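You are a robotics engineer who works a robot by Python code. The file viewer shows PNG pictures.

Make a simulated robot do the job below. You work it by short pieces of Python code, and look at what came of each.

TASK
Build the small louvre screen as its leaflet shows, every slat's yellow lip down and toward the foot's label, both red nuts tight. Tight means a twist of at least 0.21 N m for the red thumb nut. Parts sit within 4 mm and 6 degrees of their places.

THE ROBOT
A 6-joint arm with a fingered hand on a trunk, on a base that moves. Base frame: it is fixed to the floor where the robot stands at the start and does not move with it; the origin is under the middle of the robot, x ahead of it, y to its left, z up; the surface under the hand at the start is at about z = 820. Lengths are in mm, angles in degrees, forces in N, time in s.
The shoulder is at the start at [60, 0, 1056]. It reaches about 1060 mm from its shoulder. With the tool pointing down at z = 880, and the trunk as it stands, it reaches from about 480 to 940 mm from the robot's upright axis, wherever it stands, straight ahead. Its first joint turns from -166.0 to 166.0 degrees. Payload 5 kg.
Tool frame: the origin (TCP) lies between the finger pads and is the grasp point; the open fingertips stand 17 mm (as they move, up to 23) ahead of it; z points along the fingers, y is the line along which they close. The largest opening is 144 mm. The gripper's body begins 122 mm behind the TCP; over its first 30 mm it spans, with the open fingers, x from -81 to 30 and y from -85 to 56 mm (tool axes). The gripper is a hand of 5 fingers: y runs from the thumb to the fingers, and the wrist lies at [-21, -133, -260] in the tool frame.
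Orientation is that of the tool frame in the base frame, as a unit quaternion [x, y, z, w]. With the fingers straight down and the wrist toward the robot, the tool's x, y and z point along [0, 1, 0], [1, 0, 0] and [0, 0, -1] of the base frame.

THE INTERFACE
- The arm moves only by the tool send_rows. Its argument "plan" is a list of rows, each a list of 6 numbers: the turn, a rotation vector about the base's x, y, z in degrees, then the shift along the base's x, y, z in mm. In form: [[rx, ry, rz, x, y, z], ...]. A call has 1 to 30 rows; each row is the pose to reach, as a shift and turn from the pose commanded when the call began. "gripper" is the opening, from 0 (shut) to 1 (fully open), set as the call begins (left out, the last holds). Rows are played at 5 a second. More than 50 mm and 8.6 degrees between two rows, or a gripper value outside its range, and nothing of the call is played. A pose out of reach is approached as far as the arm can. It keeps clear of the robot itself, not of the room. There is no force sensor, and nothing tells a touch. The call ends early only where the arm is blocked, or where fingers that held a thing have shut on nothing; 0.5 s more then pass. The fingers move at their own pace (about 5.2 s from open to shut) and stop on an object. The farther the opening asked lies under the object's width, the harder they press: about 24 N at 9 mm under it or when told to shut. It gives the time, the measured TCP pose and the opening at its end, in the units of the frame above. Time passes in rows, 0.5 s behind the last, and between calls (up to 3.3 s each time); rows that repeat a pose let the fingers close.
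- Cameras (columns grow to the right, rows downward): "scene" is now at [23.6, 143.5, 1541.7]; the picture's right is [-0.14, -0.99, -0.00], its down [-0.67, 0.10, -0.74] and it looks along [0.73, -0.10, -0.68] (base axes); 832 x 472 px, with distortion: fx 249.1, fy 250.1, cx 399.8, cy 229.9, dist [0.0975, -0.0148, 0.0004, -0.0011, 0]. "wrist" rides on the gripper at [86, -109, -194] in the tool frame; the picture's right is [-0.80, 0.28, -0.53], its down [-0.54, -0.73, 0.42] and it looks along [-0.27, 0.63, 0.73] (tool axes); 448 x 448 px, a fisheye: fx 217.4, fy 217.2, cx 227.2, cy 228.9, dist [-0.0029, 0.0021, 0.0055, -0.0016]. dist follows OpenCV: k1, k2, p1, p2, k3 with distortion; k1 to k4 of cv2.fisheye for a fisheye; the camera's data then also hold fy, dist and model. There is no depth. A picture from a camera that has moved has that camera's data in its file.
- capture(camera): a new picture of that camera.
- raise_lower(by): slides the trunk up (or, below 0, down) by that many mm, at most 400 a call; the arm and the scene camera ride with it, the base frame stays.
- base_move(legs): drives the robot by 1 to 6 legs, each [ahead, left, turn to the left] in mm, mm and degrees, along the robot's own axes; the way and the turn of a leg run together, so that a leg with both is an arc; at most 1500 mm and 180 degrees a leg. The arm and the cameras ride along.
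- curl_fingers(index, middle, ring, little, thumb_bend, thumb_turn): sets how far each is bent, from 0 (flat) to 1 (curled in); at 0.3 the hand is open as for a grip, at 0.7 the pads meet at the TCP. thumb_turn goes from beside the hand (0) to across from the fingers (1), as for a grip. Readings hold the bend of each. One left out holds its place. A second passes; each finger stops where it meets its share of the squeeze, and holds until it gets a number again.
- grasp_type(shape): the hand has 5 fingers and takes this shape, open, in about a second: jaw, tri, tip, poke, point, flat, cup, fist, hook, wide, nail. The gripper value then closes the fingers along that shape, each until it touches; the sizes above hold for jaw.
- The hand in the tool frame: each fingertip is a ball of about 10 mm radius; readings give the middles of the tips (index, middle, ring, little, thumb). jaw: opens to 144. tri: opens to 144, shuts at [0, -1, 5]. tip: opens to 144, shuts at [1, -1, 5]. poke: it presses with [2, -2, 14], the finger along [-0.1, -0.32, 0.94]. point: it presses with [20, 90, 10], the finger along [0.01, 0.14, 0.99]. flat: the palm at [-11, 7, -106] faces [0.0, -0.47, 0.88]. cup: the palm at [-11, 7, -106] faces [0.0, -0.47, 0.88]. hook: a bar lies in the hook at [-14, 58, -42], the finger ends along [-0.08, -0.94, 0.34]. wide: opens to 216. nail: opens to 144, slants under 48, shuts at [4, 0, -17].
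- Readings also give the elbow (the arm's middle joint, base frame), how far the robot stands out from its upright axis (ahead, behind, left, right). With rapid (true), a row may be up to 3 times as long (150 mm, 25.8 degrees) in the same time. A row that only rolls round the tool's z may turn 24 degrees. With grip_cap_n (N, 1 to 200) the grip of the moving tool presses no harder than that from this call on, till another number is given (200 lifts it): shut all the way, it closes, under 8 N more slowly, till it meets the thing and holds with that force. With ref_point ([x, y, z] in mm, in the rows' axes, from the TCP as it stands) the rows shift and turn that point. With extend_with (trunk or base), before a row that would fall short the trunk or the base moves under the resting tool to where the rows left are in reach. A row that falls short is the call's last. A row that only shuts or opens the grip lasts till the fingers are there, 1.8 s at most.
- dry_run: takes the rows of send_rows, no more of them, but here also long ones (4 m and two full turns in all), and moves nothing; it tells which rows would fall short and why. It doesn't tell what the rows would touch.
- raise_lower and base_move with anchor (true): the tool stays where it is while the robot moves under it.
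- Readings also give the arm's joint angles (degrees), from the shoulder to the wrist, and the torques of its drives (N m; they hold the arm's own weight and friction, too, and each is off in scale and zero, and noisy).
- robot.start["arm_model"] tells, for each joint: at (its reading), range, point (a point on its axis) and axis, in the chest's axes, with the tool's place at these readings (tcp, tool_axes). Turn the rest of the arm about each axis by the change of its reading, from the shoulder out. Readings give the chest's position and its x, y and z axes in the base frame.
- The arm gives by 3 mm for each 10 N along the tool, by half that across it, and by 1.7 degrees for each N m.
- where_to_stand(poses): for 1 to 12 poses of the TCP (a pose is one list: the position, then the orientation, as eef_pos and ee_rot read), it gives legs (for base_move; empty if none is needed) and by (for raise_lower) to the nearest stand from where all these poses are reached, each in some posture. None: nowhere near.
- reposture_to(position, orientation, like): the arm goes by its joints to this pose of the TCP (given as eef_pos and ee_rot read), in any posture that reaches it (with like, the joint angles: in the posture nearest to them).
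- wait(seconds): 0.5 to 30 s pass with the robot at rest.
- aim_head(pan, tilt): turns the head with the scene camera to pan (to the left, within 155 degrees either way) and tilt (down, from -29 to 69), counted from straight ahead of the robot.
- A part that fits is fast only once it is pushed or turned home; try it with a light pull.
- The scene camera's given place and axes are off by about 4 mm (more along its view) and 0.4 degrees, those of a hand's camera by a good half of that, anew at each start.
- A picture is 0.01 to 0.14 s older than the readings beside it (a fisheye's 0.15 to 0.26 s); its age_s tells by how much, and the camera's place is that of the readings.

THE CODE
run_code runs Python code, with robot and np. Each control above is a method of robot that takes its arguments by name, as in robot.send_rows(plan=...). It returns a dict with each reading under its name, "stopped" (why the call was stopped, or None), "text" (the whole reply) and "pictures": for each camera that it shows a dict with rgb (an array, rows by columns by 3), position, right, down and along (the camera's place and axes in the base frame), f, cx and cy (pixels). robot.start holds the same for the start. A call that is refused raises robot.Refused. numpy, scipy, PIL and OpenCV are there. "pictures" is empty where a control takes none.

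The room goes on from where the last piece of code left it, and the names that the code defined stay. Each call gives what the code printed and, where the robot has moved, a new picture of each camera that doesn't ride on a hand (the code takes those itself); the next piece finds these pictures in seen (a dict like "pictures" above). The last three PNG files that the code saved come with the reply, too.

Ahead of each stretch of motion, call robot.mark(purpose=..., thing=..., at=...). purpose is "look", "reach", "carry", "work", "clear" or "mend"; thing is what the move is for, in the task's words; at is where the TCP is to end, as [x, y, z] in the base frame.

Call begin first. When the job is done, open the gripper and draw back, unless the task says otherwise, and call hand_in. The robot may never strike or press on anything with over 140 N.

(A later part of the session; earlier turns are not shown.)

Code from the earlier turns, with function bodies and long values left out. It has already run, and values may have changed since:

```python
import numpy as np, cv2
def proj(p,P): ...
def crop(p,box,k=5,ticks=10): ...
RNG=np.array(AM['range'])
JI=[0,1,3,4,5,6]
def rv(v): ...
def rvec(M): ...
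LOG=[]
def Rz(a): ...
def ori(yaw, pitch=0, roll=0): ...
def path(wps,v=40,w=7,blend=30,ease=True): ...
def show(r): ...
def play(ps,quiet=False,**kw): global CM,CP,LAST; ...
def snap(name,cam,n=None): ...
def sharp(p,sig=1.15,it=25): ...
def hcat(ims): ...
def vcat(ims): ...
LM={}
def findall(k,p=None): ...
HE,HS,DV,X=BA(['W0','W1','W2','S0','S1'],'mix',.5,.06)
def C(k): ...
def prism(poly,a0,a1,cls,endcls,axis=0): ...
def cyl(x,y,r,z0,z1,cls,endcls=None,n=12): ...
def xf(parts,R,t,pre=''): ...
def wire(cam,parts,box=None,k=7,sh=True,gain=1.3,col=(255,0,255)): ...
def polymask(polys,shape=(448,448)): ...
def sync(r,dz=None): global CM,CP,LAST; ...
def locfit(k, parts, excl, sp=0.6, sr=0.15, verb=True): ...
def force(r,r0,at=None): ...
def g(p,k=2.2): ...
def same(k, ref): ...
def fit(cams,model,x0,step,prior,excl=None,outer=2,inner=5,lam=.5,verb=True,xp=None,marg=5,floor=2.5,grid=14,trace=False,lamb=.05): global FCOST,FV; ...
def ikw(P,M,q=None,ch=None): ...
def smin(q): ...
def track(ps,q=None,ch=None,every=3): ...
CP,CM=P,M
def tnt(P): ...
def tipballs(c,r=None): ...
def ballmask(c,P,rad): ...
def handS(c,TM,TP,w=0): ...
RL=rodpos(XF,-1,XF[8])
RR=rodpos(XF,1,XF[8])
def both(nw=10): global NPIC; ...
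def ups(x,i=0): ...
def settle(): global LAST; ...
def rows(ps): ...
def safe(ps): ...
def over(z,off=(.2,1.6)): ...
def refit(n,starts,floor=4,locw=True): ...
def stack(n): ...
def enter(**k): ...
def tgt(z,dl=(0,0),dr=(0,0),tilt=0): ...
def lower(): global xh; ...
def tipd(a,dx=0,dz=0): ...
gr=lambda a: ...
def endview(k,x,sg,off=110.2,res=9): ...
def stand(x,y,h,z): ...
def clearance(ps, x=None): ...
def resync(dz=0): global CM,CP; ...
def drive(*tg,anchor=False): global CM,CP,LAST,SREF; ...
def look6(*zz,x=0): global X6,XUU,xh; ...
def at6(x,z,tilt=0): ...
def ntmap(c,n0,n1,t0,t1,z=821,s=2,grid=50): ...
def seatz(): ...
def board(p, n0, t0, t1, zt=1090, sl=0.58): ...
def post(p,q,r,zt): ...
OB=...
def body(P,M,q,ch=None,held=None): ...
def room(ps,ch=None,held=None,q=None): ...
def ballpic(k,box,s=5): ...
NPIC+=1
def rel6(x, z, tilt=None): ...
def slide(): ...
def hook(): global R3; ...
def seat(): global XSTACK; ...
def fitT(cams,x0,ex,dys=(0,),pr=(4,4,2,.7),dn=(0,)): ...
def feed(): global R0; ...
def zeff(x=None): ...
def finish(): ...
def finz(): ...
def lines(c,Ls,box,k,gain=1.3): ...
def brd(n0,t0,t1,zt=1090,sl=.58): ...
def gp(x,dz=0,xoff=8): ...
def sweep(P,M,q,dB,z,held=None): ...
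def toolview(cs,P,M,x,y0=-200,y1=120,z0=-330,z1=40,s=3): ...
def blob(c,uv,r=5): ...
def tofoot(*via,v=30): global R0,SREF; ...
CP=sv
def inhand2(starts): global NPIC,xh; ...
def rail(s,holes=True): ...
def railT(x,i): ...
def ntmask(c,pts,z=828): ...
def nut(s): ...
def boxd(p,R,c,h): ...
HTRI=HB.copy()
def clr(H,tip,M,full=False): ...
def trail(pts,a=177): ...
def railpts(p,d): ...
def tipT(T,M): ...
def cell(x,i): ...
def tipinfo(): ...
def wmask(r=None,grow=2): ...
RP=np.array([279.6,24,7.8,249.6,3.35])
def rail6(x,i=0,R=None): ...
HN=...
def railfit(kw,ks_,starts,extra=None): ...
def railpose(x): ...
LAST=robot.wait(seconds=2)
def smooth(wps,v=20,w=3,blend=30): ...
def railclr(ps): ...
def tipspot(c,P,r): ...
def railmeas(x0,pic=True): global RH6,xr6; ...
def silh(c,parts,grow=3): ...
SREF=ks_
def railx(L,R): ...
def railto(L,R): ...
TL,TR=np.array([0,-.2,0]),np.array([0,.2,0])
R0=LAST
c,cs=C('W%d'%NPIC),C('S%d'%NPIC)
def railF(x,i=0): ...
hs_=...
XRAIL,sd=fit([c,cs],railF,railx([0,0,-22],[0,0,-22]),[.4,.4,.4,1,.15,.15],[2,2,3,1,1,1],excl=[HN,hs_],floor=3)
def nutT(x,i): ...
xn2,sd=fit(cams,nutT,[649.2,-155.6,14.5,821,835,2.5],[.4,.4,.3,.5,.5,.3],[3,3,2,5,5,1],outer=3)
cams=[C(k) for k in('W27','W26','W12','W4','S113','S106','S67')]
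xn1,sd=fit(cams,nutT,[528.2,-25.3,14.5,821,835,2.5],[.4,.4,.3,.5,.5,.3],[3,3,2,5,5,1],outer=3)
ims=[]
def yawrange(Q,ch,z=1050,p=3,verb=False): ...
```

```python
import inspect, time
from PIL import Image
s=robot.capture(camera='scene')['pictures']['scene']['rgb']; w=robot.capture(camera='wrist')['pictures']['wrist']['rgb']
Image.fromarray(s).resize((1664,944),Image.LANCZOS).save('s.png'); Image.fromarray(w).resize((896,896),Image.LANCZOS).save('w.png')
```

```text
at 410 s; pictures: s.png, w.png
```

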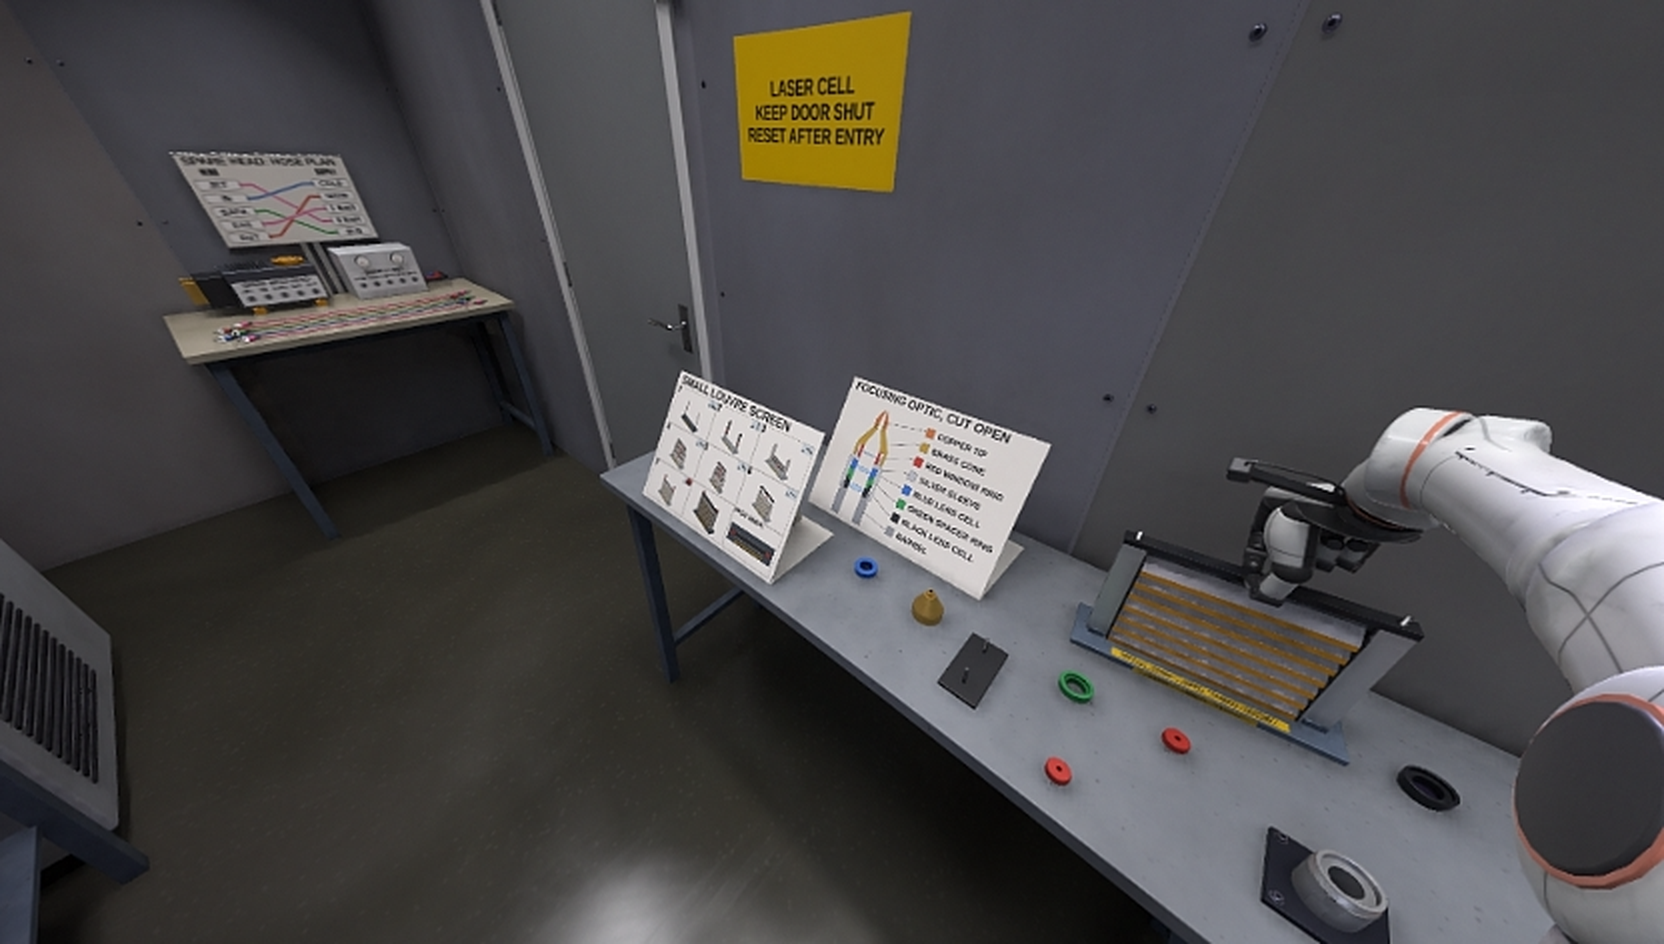

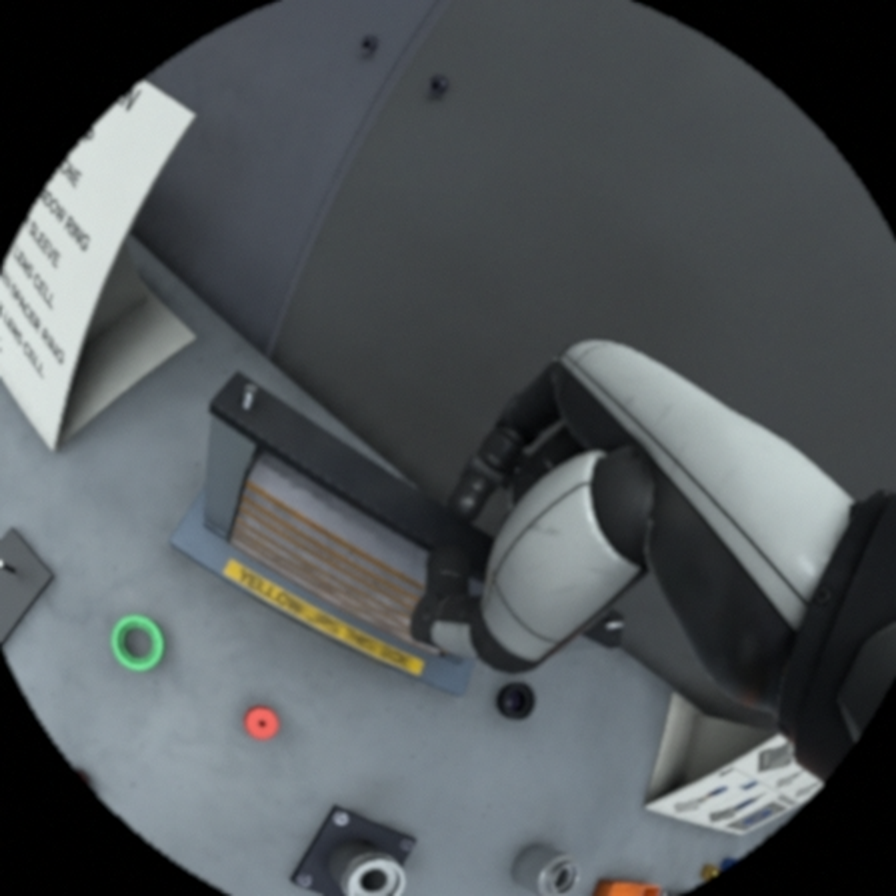

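```python
seenw=set()
for P,M,r in LOG:
    k=(r['shape'],round(r['width']/3))
    if k not in seenw:
        seenw.add(k); print(r['shape'],r['width'],r['bend'],r['fingertips'])
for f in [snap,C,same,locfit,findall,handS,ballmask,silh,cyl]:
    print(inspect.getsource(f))
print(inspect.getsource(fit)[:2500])
print(LM.keys(), xn1, xn2, RL, RR, XRAIL)
```

```text
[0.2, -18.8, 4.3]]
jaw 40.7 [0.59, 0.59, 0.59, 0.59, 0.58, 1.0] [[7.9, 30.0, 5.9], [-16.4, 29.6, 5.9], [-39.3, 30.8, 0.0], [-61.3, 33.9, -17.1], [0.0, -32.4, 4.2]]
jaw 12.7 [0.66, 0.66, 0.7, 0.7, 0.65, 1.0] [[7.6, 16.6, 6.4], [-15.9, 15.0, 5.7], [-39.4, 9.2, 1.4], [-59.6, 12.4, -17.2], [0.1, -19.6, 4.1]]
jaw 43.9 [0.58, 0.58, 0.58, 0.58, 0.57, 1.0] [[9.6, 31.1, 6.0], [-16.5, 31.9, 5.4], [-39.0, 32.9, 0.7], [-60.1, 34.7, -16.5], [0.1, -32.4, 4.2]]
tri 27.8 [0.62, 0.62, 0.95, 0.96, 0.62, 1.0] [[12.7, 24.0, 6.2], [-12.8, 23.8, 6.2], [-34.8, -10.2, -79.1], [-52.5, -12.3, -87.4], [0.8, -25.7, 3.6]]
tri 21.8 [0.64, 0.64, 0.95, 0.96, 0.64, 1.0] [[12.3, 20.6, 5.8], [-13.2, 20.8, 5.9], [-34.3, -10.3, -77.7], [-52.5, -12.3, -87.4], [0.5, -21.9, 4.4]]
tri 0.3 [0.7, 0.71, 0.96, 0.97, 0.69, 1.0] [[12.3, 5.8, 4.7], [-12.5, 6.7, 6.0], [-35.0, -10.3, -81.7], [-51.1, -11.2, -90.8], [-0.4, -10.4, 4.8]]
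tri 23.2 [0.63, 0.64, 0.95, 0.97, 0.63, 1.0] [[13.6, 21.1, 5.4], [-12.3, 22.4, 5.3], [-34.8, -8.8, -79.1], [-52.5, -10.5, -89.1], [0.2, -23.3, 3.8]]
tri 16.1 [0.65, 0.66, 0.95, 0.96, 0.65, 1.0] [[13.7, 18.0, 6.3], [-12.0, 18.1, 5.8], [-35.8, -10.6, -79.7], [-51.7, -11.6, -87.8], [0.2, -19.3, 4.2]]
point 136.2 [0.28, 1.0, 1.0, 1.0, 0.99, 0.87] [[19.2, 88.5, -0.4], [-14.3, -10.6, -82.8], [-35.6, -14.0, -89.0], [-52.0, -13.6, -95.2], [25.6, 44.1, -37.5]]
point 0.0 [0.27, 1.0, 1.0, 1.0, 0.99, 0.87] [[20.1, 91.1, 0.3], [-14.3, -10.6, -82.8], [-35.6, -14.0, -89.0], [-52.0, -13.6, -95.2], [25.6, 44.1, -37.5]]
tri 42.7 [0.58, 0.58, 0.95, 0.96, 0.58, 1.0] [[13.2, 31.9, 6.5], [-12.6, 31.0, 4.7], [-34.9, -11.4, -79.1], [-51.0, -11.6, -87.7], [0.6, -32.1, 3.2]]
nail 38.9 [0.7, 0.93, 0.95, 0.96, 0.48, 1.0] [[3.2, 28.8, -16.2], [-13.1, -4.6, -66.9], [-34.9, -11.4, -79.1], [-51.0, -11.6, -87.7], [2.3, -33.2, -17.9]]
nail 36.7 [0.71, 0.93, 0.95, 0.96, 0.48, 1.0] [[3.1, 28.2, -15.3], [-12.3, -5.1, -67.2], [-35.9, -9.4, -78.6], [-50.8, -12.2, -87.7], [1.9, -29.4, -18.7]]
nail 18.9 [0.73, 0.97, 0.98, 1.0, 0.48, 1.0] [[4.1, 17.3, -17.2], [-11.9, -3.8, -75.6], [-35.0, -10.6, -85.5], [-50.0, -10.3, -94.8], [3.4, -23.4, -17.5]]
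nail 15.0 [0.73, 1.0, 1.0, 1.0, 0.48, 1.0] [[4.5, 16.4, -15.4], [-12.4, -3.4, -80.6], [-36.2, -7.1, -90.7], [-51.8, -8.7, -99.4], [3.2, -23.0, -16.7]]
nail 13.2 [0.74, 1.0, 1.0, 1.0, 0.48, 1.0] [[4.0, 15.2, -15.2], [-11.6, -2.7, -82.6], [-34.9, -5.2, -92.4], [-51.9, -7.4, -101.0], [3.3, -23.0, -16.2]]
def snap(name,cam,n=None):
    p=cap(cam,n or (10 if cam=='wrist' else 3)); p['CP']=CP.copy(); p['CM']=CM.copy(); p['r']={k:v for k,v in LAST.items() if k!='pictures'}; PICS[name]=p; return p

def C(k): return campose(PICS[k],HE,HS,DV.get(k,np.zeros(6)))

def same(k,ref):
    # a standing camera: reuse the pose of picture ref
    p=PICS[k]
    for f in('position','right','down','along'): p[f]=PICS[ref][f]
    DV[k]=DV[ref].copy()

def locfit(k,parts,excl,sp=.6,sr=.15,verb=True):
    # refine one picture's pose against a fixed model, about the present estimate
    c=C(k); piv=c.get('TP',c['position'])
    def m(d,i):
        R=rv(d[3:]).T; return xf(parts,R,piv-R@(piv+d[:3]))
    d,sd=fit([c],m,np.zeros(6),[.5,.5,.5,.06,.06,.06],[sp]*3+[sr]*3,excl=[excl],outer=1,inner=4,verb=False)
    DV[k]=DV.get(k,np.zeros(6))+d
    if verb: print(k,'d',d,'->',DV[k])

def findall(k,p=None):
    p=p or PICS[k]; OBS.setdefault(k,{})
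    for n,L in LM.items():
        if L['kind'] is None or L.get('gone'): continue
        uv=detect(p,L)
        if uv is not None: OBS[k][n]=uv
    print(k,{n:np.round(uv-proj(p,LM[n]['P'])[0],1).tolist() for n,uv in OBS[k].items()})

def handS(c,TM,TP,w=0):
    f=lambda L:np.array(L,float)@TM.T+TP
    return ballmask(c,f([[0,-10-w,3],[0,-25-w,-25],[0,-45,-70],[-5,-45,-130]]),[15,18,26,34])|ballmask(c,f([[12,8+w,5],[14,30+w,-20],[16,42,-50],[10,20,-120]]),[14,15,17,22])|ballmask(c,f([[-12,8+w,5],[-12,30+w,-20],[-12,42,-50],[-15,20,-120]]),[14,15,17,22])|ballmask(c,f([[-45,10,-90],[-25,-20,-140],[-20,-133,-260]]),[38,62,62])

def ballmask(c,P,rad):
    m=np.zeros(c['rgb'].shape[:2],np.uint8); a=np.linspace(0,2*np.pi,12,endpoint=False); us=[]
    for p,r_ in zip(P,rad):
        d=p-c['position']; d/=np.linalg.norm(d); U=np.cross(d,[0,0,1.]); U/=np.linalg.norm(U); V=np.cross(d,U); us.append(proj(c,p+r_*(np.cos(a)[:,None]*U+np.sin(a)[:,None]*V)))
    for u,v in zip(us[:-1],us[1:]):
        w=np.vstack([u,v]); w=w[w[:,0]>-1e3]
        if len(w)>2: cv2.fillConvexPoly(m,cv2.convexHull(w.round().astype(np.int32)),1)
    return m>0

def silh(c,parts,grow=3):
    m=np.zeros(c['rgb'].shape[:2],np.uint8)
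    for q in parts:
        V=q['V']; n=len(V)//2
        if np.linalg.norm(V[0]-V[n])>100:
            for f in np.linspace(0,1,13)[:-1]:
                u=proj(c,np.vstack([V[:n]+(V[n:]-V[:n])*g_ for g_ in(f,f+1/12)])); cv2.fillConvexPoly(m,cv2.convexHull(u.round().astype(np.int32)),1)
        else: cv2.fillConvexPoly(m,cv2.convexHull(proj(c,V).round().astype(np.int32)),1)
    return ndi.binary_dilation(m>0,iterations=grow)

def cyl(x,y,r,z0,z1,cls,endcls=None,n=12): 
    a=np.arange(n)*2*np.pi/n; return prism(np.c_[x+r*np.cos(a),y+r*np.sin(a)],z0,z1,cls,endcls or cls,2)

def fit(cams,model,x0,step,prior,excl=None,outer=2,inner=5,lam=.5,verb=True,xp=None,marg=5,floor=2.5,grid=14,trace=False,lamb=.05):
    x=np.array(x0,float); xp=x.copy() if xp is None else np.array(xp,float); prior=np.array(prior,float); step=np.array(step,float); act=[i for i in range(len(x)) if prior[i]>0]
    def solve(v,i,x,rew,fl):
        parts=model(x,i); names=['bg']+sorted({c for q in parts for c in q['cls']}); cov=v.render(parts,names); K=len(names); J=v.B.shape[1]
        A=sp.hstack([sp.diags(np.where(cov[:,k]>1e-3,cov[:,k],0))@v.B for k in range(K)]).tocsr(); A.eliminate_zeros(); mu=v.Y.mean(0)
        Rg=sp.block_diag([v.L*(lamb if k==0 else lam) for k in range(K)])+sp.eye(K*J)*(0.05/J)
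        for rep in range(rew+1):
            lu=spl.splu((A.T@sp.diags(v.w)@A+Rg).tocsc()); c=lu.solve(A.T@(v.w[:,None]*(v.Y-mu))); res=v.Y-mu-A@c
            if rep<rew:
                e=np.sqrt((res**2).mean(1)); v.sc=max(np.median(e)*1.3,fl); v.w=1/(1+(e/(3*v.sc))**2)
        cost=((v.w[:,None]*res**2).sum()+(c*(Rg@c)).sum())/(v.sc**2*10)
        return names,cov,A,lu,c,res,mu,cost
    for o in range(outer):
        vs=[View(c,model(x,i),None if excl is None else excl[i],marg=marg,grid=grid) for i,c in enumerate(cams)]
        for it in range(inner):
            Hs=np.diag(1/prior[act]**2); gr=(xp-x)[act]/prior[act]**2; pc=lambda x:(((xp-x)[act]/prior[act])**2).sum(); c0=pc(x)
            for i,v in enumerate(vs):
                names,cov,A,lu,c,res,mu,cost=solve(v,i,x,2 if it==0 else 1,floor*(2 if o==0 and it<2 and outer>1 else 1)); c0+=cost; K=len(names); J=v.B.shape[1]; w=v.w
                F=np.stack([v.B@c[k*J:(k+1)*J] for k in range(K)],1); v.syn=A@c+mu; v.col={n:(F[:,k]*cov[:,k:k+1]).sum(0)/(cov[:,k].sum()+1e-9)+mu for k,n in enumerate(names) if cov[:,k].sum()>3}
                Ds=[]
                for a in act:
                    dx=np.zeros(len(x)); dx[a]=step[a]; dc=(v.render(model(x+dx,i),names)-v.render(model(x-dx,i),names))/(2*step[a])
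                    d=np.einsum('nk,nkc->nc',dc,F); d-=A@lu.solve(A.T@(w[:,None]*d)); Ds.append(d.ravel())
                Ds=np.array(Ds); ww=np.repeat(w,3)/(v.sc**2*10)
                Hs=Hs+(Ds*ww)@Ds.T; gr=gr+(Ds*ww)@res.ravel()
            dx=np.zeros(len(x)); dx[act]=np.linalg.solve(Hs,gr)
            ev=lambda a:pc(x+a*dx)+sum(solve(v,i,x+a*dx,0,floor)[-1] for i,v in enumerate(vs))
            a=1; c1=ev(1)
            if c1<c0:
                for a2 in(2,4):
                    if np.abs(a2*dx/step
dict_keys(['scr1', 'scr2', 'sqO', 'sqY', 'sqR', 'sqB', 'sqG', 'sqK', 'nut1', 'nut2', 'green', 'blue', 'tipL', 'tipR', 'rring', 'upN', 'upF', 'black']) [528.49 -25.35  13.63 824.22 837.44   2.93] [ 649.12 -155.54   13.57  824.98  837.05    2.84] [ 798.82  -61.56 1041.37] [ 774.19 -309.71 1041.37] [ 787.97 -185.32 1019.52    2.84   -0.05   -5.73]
at 410 s; pictures: none, as the robot has not moved
```

```python
robot.mark(purpose='clear',thing='top rail',at=[690,-165,1050])
P0=CP.copy()
play([(P0+[0,0,2.5],CM)],gripper=0.26)
print(LAST['width'],LAST['fingertips'])
```

```text
t 410.7 stop None pos [ 787.5 -187.1 1010.4] dP [-1.54 -0.47 -1.84] dR [-0.11 -0.07 -0.26] w 20.5 q [10.3, 21.0, 0.0, 83.7, -8.3, 47.3, -18.9] tq [-0.23, -30.34, -0.08, -15.87, 0.34, -1.5, 0.24] chest [42.2, -96.4, 1027.0]
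20.5 [[3.6, 19.1, -16.3], [-12.2, -1.8, -82.8], [-35.4, -6.2, -92.7], [-52.1, -8.1, -100.3], [1.5, -24.0, -17.3]]
at 411 s; pictures: scene
```

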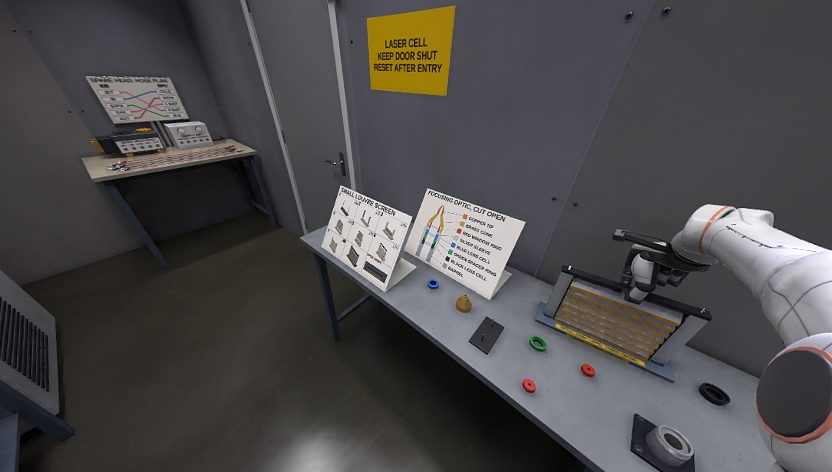

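```python
r=robot.capture(camera='wrist'); print({k:v for k,v in r.items() if k not in('pictures',)})
Image.fromarray(r['pictures']['wrist']['rgb']).resize((896,896),Image.LANCZOS).save('w.png')
ps=path([(CP+[0,0,48],None),([672,-160,1056],ori(-5,3))],v=25,blend=25); safe(ps); room(ps)
for P,M in ps: print(P)
```

```text
{'stopped': None, 'text': 'taken', 'taken': ''}
plan n 8 err 0.0 smin 52 dq 6 margin 39 end [ 10.  -3.   0. 108.  -5.  40. -18.]
{'wall': (65, 0, 6), 'upL': (89, 0, 0), 'upR': (65, 0, 12), 'scr': (-8, 0, 0)}
[ 789.04 -186.63 1024.42]
[ 786.67 -186.09 1046.27]
[ 774.52 -183.33 1057.72]
[ 752.72 -178.37 1058.92]
[ 728.98 -172.96 1058.06]
[ 705.24 -167.56 1057.2 ]
[ 681.5  -162.16 1056.34]
[ 672. -160. 1056.]
at 411 s; pictures: scene, w.png
```

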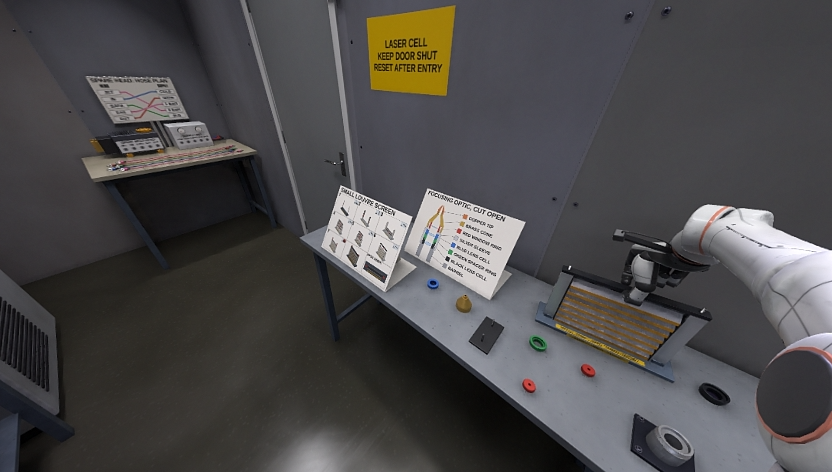

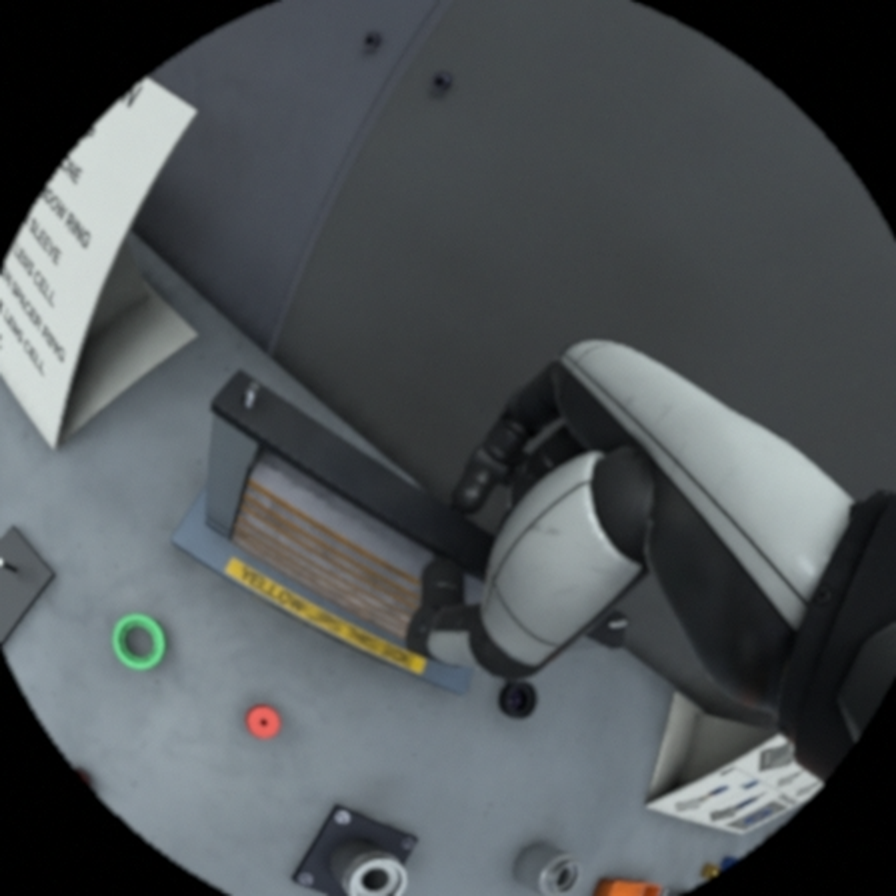

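```python
robot.mark(purpose='clear',thing='top rail',at=[652,-156,1040])
ps=path([(CP+[0,0,44],None),([730,-173,1058],ori(-3,1)),([652,-156,1040],ori(0,3))],v=25,blend=22); safe(ps); room(ps)
play(ps)
robot.mark(purpose='reach',thing='red nut',at=[648.4,-155.5,839.3])
r=robot.grasp_type(shape='tri'); sync(r,0); print(r['fingertips'],r['bend'])
settle()
kw,ks_=both(0 or 10); same(ks_,SREF); print(kw,DV[kw])
x,sd=fit([C(kw),C(ks_)],nutT,xn2,[.4,.4,.3,.4,.4,.2],[3,3,.3,.5,.5,.2])
hcat([wire(C(kw),nutT(x,0),k=10),wire(C(ks_),nutT(x,0),k=10)]).save('b.png')
Image.fromarray(C(kw)['rgb']).resize((896,896),Image.LANCZOS).save('w.png')
print(C(kw)['TP'],CP,rvec(C(kw)['TM']@CM.T))
```

```text
plan n 9 err 0.0 smin 50 dq 6 margin 34 end [ 12.  -5.   0. 113.   4.  39. -30.]
{'wall': (65, 0, 6), 'upL': (89, 0, 0), 'upR': (64, 0, 12), 'scr': (-8, 0, 0)}
t 413.4 stop None pos [ 650.6 -156.2 1038.5] dP [-1.4 -0.2 -1.5] dR [-0.32 -0.08 -0.09] w 37.9 q [11.4, -5.1, 0.0, 113.3, 3.0, 38.0, -29.2] tq [0.04, -18.98, 0.19, -15.97, 0.53, -1.58, 0.18] chest [41.6, -96.3, 1027.1]
t 414.3 stop None pos [ 650.4 -156.4 1038.8] dP [-1.6 -0.4 -1.2] dR [-0.16 -0.08 -0.17] w 135.0 q [11.5, -5.0, 0.0, 113.2, 2.9, 38.3, -29.3] tq [0.13, -20.39, -0.11, -15.57, 0.75, -1.68, 0.15] chest [41.6, -96.3, 1027.1]
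[[10.9, 79.5, 4.4], [-13.5, 76.5, 5.3], [-35.0, -9.9, -78.1], [-52.4, -11.0, -88.4], [0.7, -82.2, 2.8]] [0.32, 0.33, 0.95, 0.96, 0.32, 0.98]
W124 [-0.95 -0.64 -0.12 -0.    0.06 -0.09]
x [ 649.38 -155.91   13.76  825.41  837.29    2.81] 
sd [0.13 0.09 0.07 0.3  0.27 0.16] 
last 0.06 cost 341.8 [2.5, 3.7]
[ 650.45 -156.67 1039.12] [ 652. -156. 1040.] [-0.19  0.11 -0.2 ]
at 415 s; pictures: scene, b.png, w.png
```

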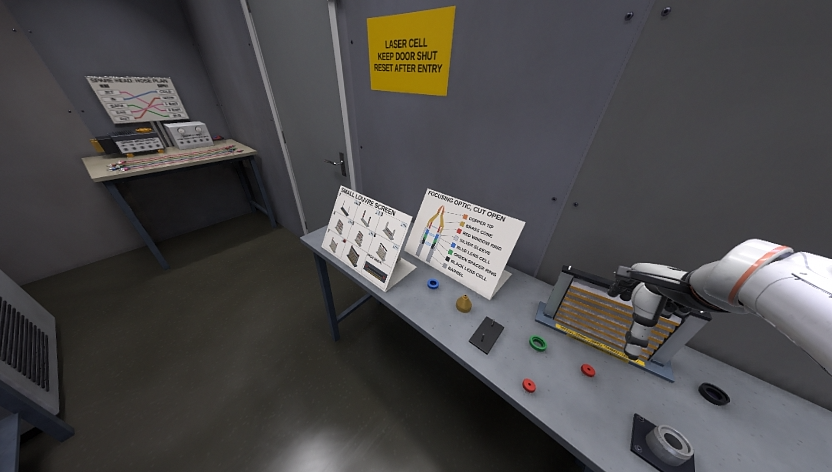

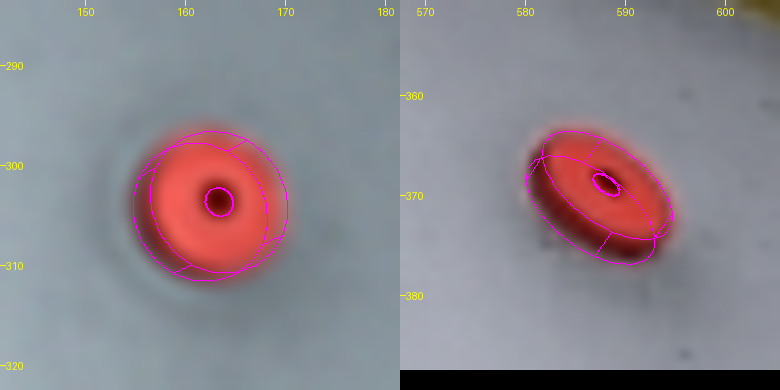

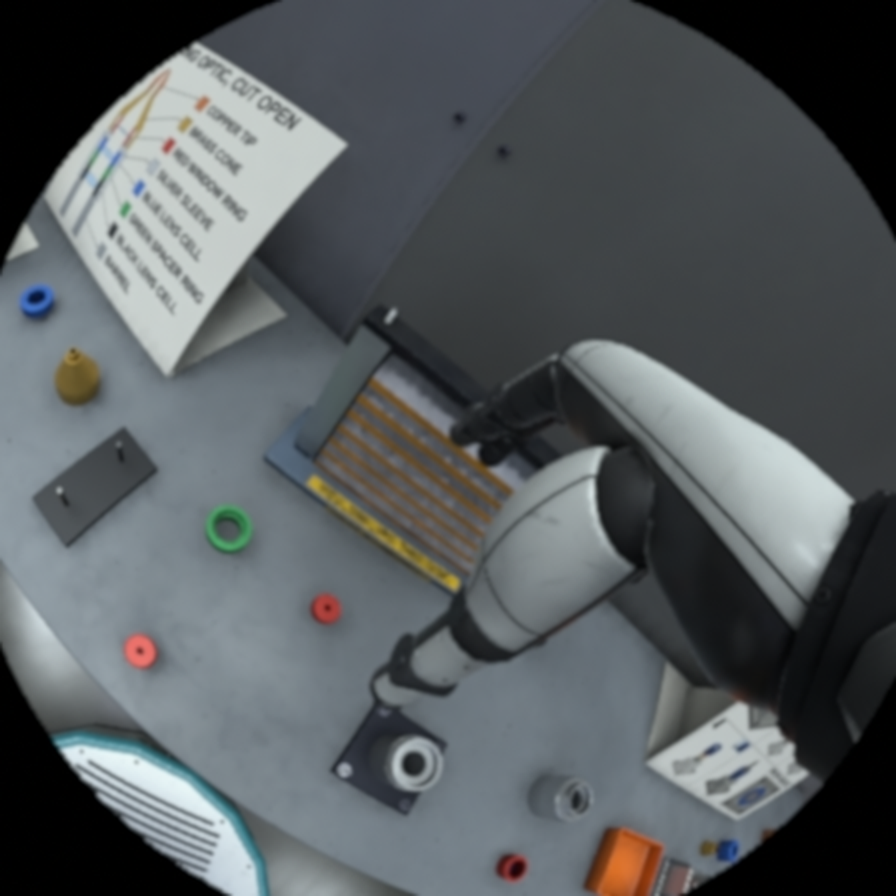

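```python
CP=CP+[-1.5,-.4,-1.2]; CM=rv([-.18,0,-.15])@CM
N2=np.array([649.3,-155.8])
for yaw in(0,15,30,-15):
    M=ori(yaw,3); G=np.r_[N2-(M@[0,.8,6])[:2],839.5]
    ps=path([(G+[0,0,40],M),(G,M)],v=14); print('yaw',yaw); qs=track(ps,every=4); room(ps)
```

```text
yaw 0
0 [ 650. -156. 1032.] [ 12.  -5.   0. 114.   4.  37. -30.] err 0.0 dq 1.0 smin 48
4 [ 650. -156.  979.] [ 12.  -2.   0. 119.  10.  29. -32.] err 0.0 dq 2.0 smin 38
8 [ 649. -156.  925.] [ 12.   2.   0. 123.  20.  20. -38.] err 0.0 dq 3.0 smin 27
12 [ 648. -156.  872.] [ 12.   7.   0. 126.  40.  12. -55.] err 0.0 dq 7.0 smin 17
15 [ 648. -156.  840.] [ 12.  10.   0. 127.  65.   9. -78.] err 0.0 dq 5.0 smin 12
{'upL': (93, 5, 5), 'upR': (101, 9, 10), 'barrel': (70, 15, 16), 'scr': (48, 5, 6), 'foot': (52, 15, 4)}
yaw 15
0 [ 650. -156. 1032.] [ 12.  -5.   0. 114.   5.  37. -31.] err 0.0 dq 2.0 smin 48
4 [ 650. -156.  979.] [ 14.  -1.   0. 118.  19.  32. -47.] err 0.0 dq 4.0 smin 42
8 [ 649. -156.  925.] [ 15.   4.   0. 121.  35.  28. -67.] err 0.0 dq 5.0 smin 38
12 [ 648. -156.  872.] [ 16.   9.   0. 123.  52.  27. -88.] err 0.0 dq 5.0 smin 35
15 [ 648. -156.  840.] [ 16.  13.   0. 124.  63.  24. -99.] err 0.0 dq 2.0 smin 32
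{'upL': (90, 15, 5), 'upR': (96, 10, 10), 'barrel': (65, 15, 14), 'scr': (48, 6, 6), 'foot': (51, 15, 4)}
yaw 30
0 [ 650. -156. 1032.] [ 12.  -5.   0. 114.   6.  38. -33.] err 0.0 dq 3.0 smin 49
4 [ 650. -156.  979.] [ 15.  -0.   0. 117.  25.  36. -60.] err 0.0 dq 7.0 smin 47
8 [ 649. -156.  925.] [ 18.   6.   0. 118.  39.  38. -85.] err 0.0 dq 6.0 smin 51
12 [ 648. -156.  872.] [  20.   13.    0.  117.   47.   41. -105.] err 0.0 dq 3.0 smin 55
15 [ 648. -156.  840.] [  20.   17.    0.  118.   53.   39. -111.] err 0.0 dq 1.0 smin 51
{'upL': (89, 6, 5), 'upR': (96, 9, 10), 'barrel': (56, 15, 14), 'scr': (47, 15, 10), 'foot': (53, 15, 4)}
yaw -15
0 [ 650. -156. 1032.] [ 11.  -5.   0. 114.   3.  37. -28.] err 0.0 dq 1.0 smin 48
4 [ 650. -156.  979.] [ 10.  -3.   0. 120.  -1.  27. -15.] err 0.0 dq 4.0 smin 35
8 [ 649. -156.  925.] [  8.   1.   0. 124. -12.  18.   5.] err 0.0 dq 6.0 smin 24
12 [ 648. -156.  872.] [  6.   6.   0. 127. -40.  11.  42.] err 0.0 dq 9.0 smin 15
15 [ 648. -156.  840.] [  6.   9.   0. 128. -67.   7.  70.] err 0.0 dq 6.0 smin 9
{'upL': (97, 5, 5), 'upR': (110, 9, 10), 'barrel': (68, 15, 12), 'scr': (49, 5, 6), 'foot': (52, 15, 3)}
at 415 s; pictures: none, as the robot has not moved
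```

```python
M=ori(35,3); G=np.r_[N2-(M@[0,.8,6])[:2],840.5]
robot.mark(purpose='reach',thing='red nut',at=[float(v) for v in G])
ps=smooth([(G+[0,0,40],M),(G,M)],v=15,w=4); safe(ps); room(ps)
play(ps,gripper=0.29); r0=settle(); show(r0)
LM['nut2']['gone']=True
kw,ks_=both(); same(ks_,SREF); c=C(kw); print(kw,DV[kw],c['TP'],rvec(c['TM']@CM.T)); print(tipballs(c))
hcat([wire(c,nutT(x,0),k=8),wire(C(ks_),nutT(x,0),k=12)]).save('b.png')
Image.fromarray(c['rgb']).resize((896,896),Image.LANCZOS).save('w.png')
```

```text
plan n 17 err 0.0 smin 48 dq 8 margin 30 end [  21.   18.    0.  116.   50.   43. -114.]
{'upL': (89, 6, 5), 'upR': (97, 9, 10), 'barrel': (54, 16, 14), 'scr': (44, 16, 10), 'foot': (54, 16, 4)}
t 418.5 stop None pos [ 647.8 -157.2  840. ] dP [-0.59 -0.76 -0.5 ] dR [ 0.2   0.43 -0.07] w 39.6 q [20.5, 18.1, 0.0, 116.0, 49.1, 43.5, -113.6] tq [0.33, -26.22, 0.17, -11.4, 1.61, 1.2, 0.19] chest [42.0, -96.6, 1027.1]
t 419.0 stop None pos [ 647.8 -157.2  840.4] dP [-0.59 -0.76 -0.1 ] dR [ 0.04  0.38 -0.07] w 39.6 q [20.5, 18.0, 0.0, 116.0, 49.2, 43.5, -113.6] tq [0.36, -26.26, -0.1, -11.88, 1.52, 1.16, 0.24] chest [41.9, -96.5, 1027.1]
W125 [-0.41 -1.18  0.4  -0.06  0.12 -0.17] [ 647.79 -157.65  841.14] [-0.01  0.37 -0.15]
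[[ 665.76 -130.49  836.1 ]
 [ 681.55 -150.69  835.77]
 [ 656.13 -194.09  918.95]
 [ 664.25 -209.67  928.19]
 [ 622.46 -175.63  835.37]]
at 419 s; pictures: scene, b.png, w.png
```

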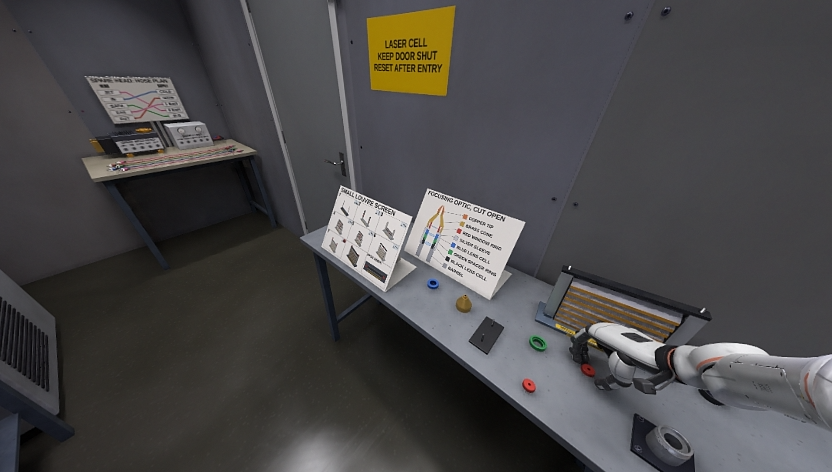

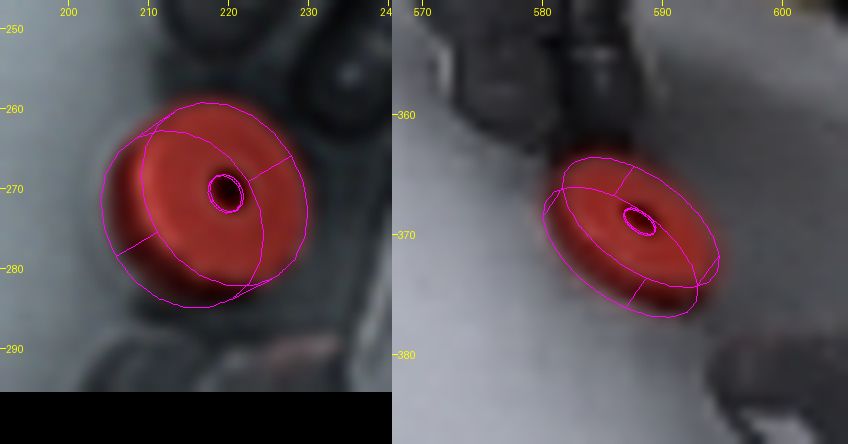

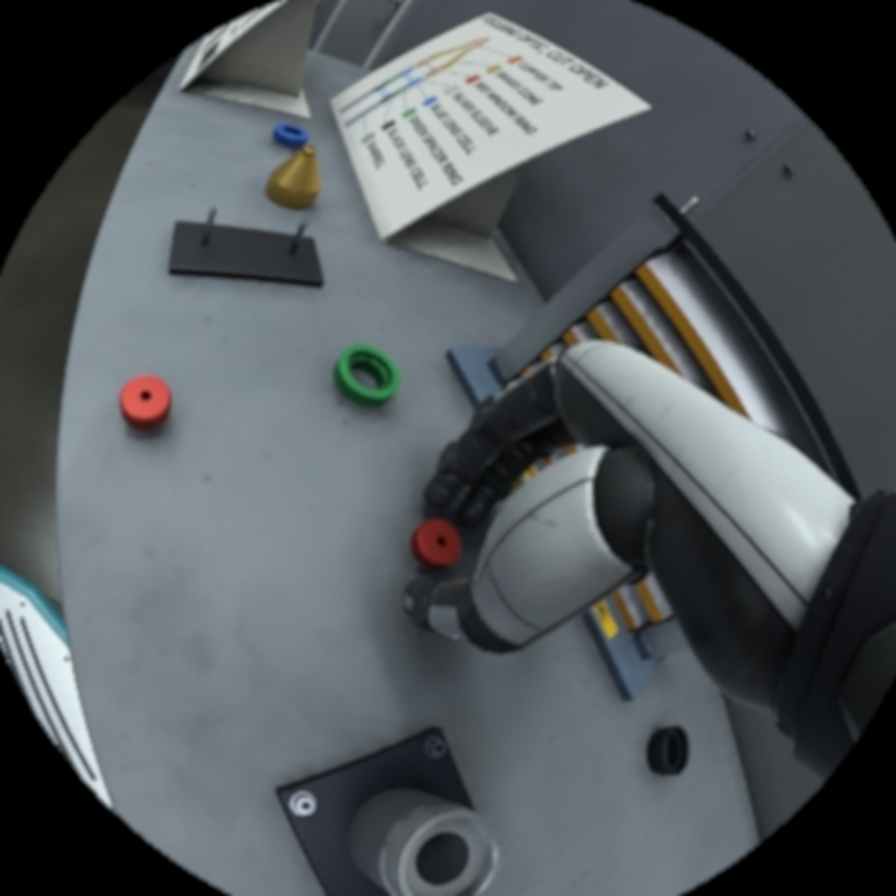

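```python
G=CP+[.7,1.2,-1.9]
robot.mark(purpose='reach',thing='red nut',at=[float(v) for v in G])
r=play([(G,CM)]*3,gripper=0.0,grip_cap_n=12); print(force(r,r0),r['fingertips'])
```

```text
t 420.1 stop None pos [ 649.4 -156.4  840.3] dP [ 0.31 -1.16  1.7 ] dR [ 0.04  0.38 -0.07] w 18.0 q [20.3, 18.2, 0.0, 115.9, 49.4, 43.2, -113.5] tq [0.01, -23.75, 0.2, -11.02, 1.38, 0.87, 0.14] chest [41.8, -96.5, 1027.1]
[-1.99 -0.52  4.72] [[11.5, 18.9, 6.5], [-12.6, 17.4, 6.3], [-34.4, -10.3, -78.5], [-51.8, -12.1, -87.9], [0.0, -23.1, 4.3]]
at 420 s; pictures: scene
```

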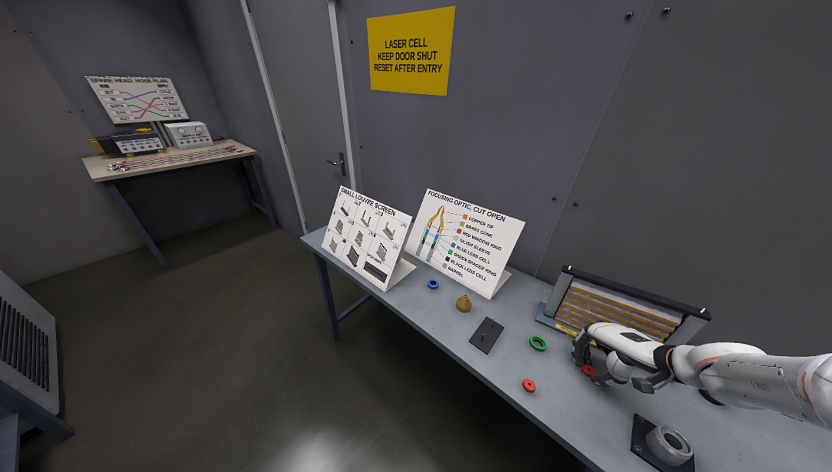

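```python
kw,ks_=both(); same(ks_,SREF); c=C(kw); print(kw,DV[kw],c['TP'],rvec(c['TM']@CM.T)); print(tipballs(c))
hcat([crop(g(sharp(c),1.8),(195,245,245,300),10),wire(c,nutT(x,0),box=(195,245,245,300),k=10),wire(C(ks_),nutT(x,0),k=12)]).save('b.png')
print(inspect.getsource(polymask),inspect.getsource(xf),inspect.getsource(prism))
```

```text
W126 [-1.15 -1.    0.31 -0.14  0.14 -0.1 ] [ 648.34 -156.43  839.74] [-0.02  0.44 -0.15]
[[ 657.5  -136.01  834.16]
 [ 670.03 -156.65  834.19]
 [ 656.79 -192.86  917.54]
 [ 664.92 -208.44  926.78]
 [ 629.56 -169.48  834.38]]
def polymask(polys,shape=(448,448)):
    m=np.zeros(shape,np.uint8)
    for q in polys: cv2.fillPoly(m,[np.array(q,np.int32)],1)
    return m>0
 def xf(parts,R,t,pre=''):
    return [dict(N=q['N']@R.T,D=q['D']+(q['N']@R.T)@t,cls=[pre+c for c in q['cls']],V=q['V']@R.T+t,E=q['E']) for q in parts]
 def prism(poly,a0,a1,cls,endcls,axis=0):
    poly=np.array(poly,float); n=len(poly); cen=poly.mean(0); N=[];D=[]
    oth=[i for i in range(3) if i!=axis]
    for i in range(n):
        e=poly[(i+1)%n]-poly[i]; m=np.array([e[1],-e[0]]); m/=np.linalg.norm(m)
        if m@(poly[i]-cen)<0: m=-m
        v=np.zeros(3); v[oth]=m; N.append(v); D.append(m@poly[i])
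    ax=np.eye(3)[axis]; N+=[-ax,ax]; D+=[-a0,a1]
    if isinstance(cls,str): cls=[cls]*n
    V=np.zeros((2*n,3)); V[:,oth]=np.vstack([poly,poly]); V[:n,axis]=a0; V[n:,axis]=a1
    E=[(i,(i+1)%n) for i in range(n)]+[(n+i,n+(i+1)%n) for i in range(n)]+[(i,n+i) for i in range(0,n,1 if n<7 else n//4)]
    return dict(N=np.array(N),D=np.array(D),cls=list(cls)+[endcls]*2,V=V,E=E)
at 420 s; pictures: b.png
```

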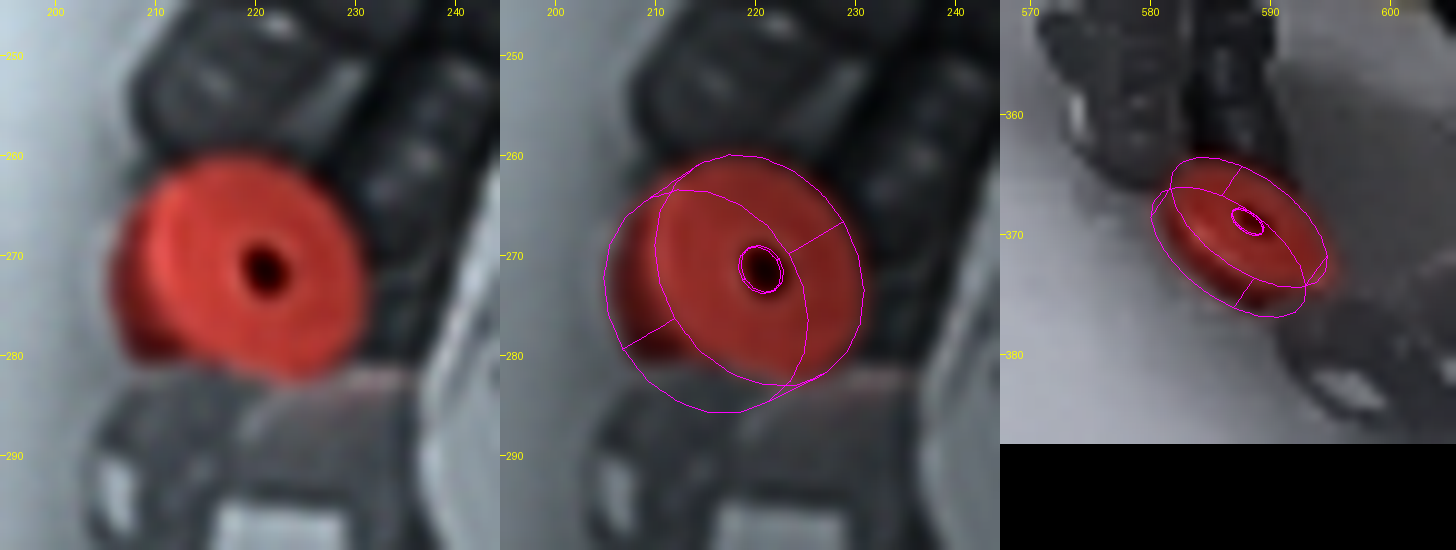

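```python
NUT0=[cyl(0,0,13.75,-12,0,'ns','nt',24),cyl(0,0,2.8,-.5,.05,'nh')]
HUB0=[cyl(0,0,6,-17.8,-12,'nb')]
def nut5(x,hub=False): return xf(NUT0+(HUB0 if hub else []),rv([x[3],x[4],0]),np.array(x[:3]))
HNUT=polymask([[(198,283),(206,279),(213,278),(222,280),(236,279),(240,265),(260,265),(260,310),(198,310)]])
c,cs=C(kw),C(ks_)
xg,sd=fit([c,cs],lambda x,i:nut5(x),[649.3,-156.3,837.3,0,0],[.3,.3,.3,1,1],[3,3,1,6,6],excl=[HNUT,None])
print((xg[:3]-c['TP'])@c['TM'], rv([xg[3],xg[4],0])[:,2]@c['TM'])
hcat([wire(c,nut5(xg),box=(195,245,245,300),k=10,gain=1.8),wire(cs,nut5(xg),k=12)]).save('b.png')
M1=ori(78,3); T=np.r_[RL[:2],1076]
ps=smooth([(CP+[0,0,40],None),([690,-115,1078],ori(62,3)),(T+[0,0,4],M1),(T,M1)],v=25,w=5,blend=45); safe(ps); room(ps); track(ps,every=2);
```

```text
x [ 648.17 -156.21  838.92   -4.44   -2.84] 
sd [0.36 0.08 0.46 0.96 0.79] 
last 1.35 cost 581.1 [2.5, 4.2]
[ 0.28 -0.06  0.81] [ 0.1   0.05 -0.99]
plan n 19 err 0.0 smin 24 dq 10 margin 27 end [  10.   51.    0.   29.    0.  118. -121.]
{'foc': (119, 18, 6), 'wall': (83, 18, 34), 'upL': (22, 18, 2), 'upR': (101, 1, 10), 'barrel': (56, 0, 14), 'scr': (35, 4, 10), 'foot': (55, 0, 4)}
0 [ 649. -155.  843.] [  20.   18.    0.  116.   49.   43. -114.] err 0.0 dq 0.0 smin 58
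2 [ 651. -154.  873.] [  20.   15.    0.  115.   44.   46. -109.] err 0.0 dq 3.0 smin 61
4 [ 657. -147.  919.] [  20.   13.    0.  109.   36.   54. -107.] err 0.0 dq 5.0 smin 72
6 [ 667. -138.  964.] [  19.   14.    0.  103.   28.   64. -107.] err 0.0 dq 5.0 smin 81
8 [ 676. -129. 1009.] [  18.   15.    0.   94.   22.   74. -109.] err 0.0 dq 5.0 smin 83
10 [ 687. -119. 1051.] [  17.   17.    0.   85.   17.   85. -112.] err 0.0 dq 5.0 smin 79
12 [ 713. -104. 1075.] [  15.   23.    0.   73.   12.   94. -115.] err 0.0 dq 6.0 smin 71
14 [ 752.  -85. 1079.] [  12.   33.    0.   58.    8.  102. -117.] err 0.0 dq 8.0 smin 57
16 [ 788.  -67. 1079.] [  10.   46.    0.   38.    3.  114. -120.] err 0.0 dq 10.0 smin 35
18 [ 799.  -62. 1076.] [  10.   51.    0.   29.    0.  118. -121.] err 0.0 dq 1.0 smin 24
at 420 s; pictures: scene, b.png
```

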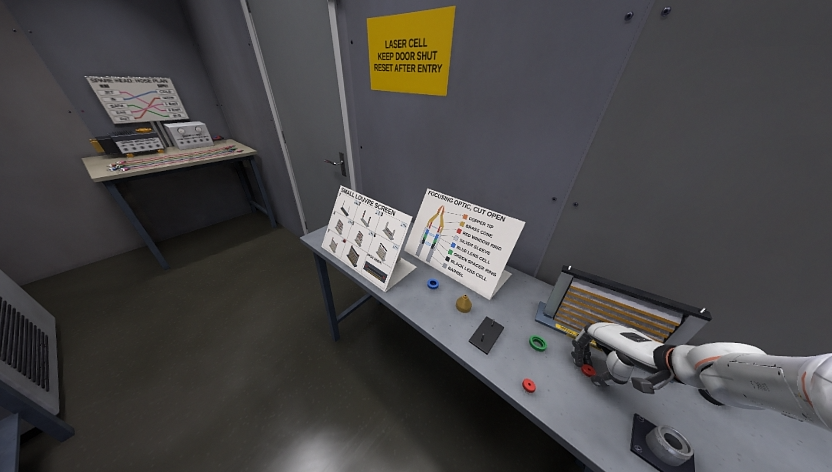

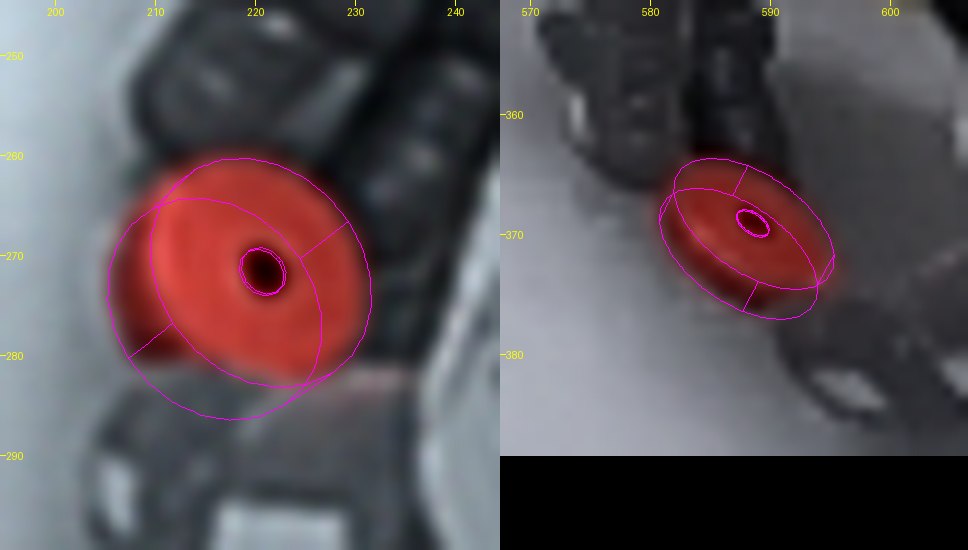

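```python
M1=ori(70,3); T=np.r_[RL[:2],1073]
robot.mark(purpose='carry',thing='red nut',at=[float(v) for v in T])
ps=smooth([(CP+[0,0,40],None),([690,-115,1078],ori(58,3)),(T+[0,0,7],M1),(T,M1)],v=22,w=5,blend=45); safe(ps); room(ps)
play(ps); r0=settle(); show(r0)
kw,ks_=both(); same(ks_,SREF); c=C(kw); cs=C(ks_); print(kw,DV[kw],c['TP'],rvec(c['TM']@CM.T))
Image.fromarray(c['rgb']).resize((896,896),Image.LANCZOS).save('w.png')
u=proj(cs,np.r_[RL[:2],1055])[0].astype(int); bx=tuple(int(v) for v in(u[0]-18,u[1]-18,u[0]+18,u[1]+18))
hcat([crop(g(sharp(c),1.8),(185,245,245,305),10),crop(g(cs,1.6),bx,16)]).save('b.png')
```

```text
plan n 21 err 0.0 smin 41 dq 8 margin 31 end [  10.   43.    0.   43.    7.  104. -112.]
{'foc': (116, 20, 6), 'wall': (80, 19, 10), 'upL': (19, 20, 2), 'upR': (101, 1, 10), 'barrel': (55, 0, 14), 'scr': (35, 4, 10), 'foot': (55, 0, 4)}
t 424.6 stop None pos [ 799.4  -60.5 1072.2] dP [ 0.58  1.06 -0.8 ] dR [0.07 0.28 0.2 ] w 15.5 q [9.7, 43.2, 0.0, 42.6, 6.4, 104.9, -112.3] tq [0.3, -37.88, 0.1, -14.06, 2.53, 1.12, 0.25] chest [41.8, -97.5, 1027.0]
t 425.1 stop None pos [ 799.6  -60.7 1072.7] dP [ 0.78  0.86 -0.3 ] dR [0.17 0.14 0.31] w 15.5 q [9.7, 43.1, 0.0, 42.8, 6.5, 104.7, -112.3] tq [0.05, -37.72, -0.21, -13.33, 2.54, 1.05, 0.24] chest [41.8, -97.5, 1027.0]
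W127 [ 0.04 -1.38  0.78 -0.18 -0.02 -0.23] [ 799.36  -62.09 1073.88] [0.03 0.22 0.03]
at 425 s; pictures: scene, w.png, b.png
```

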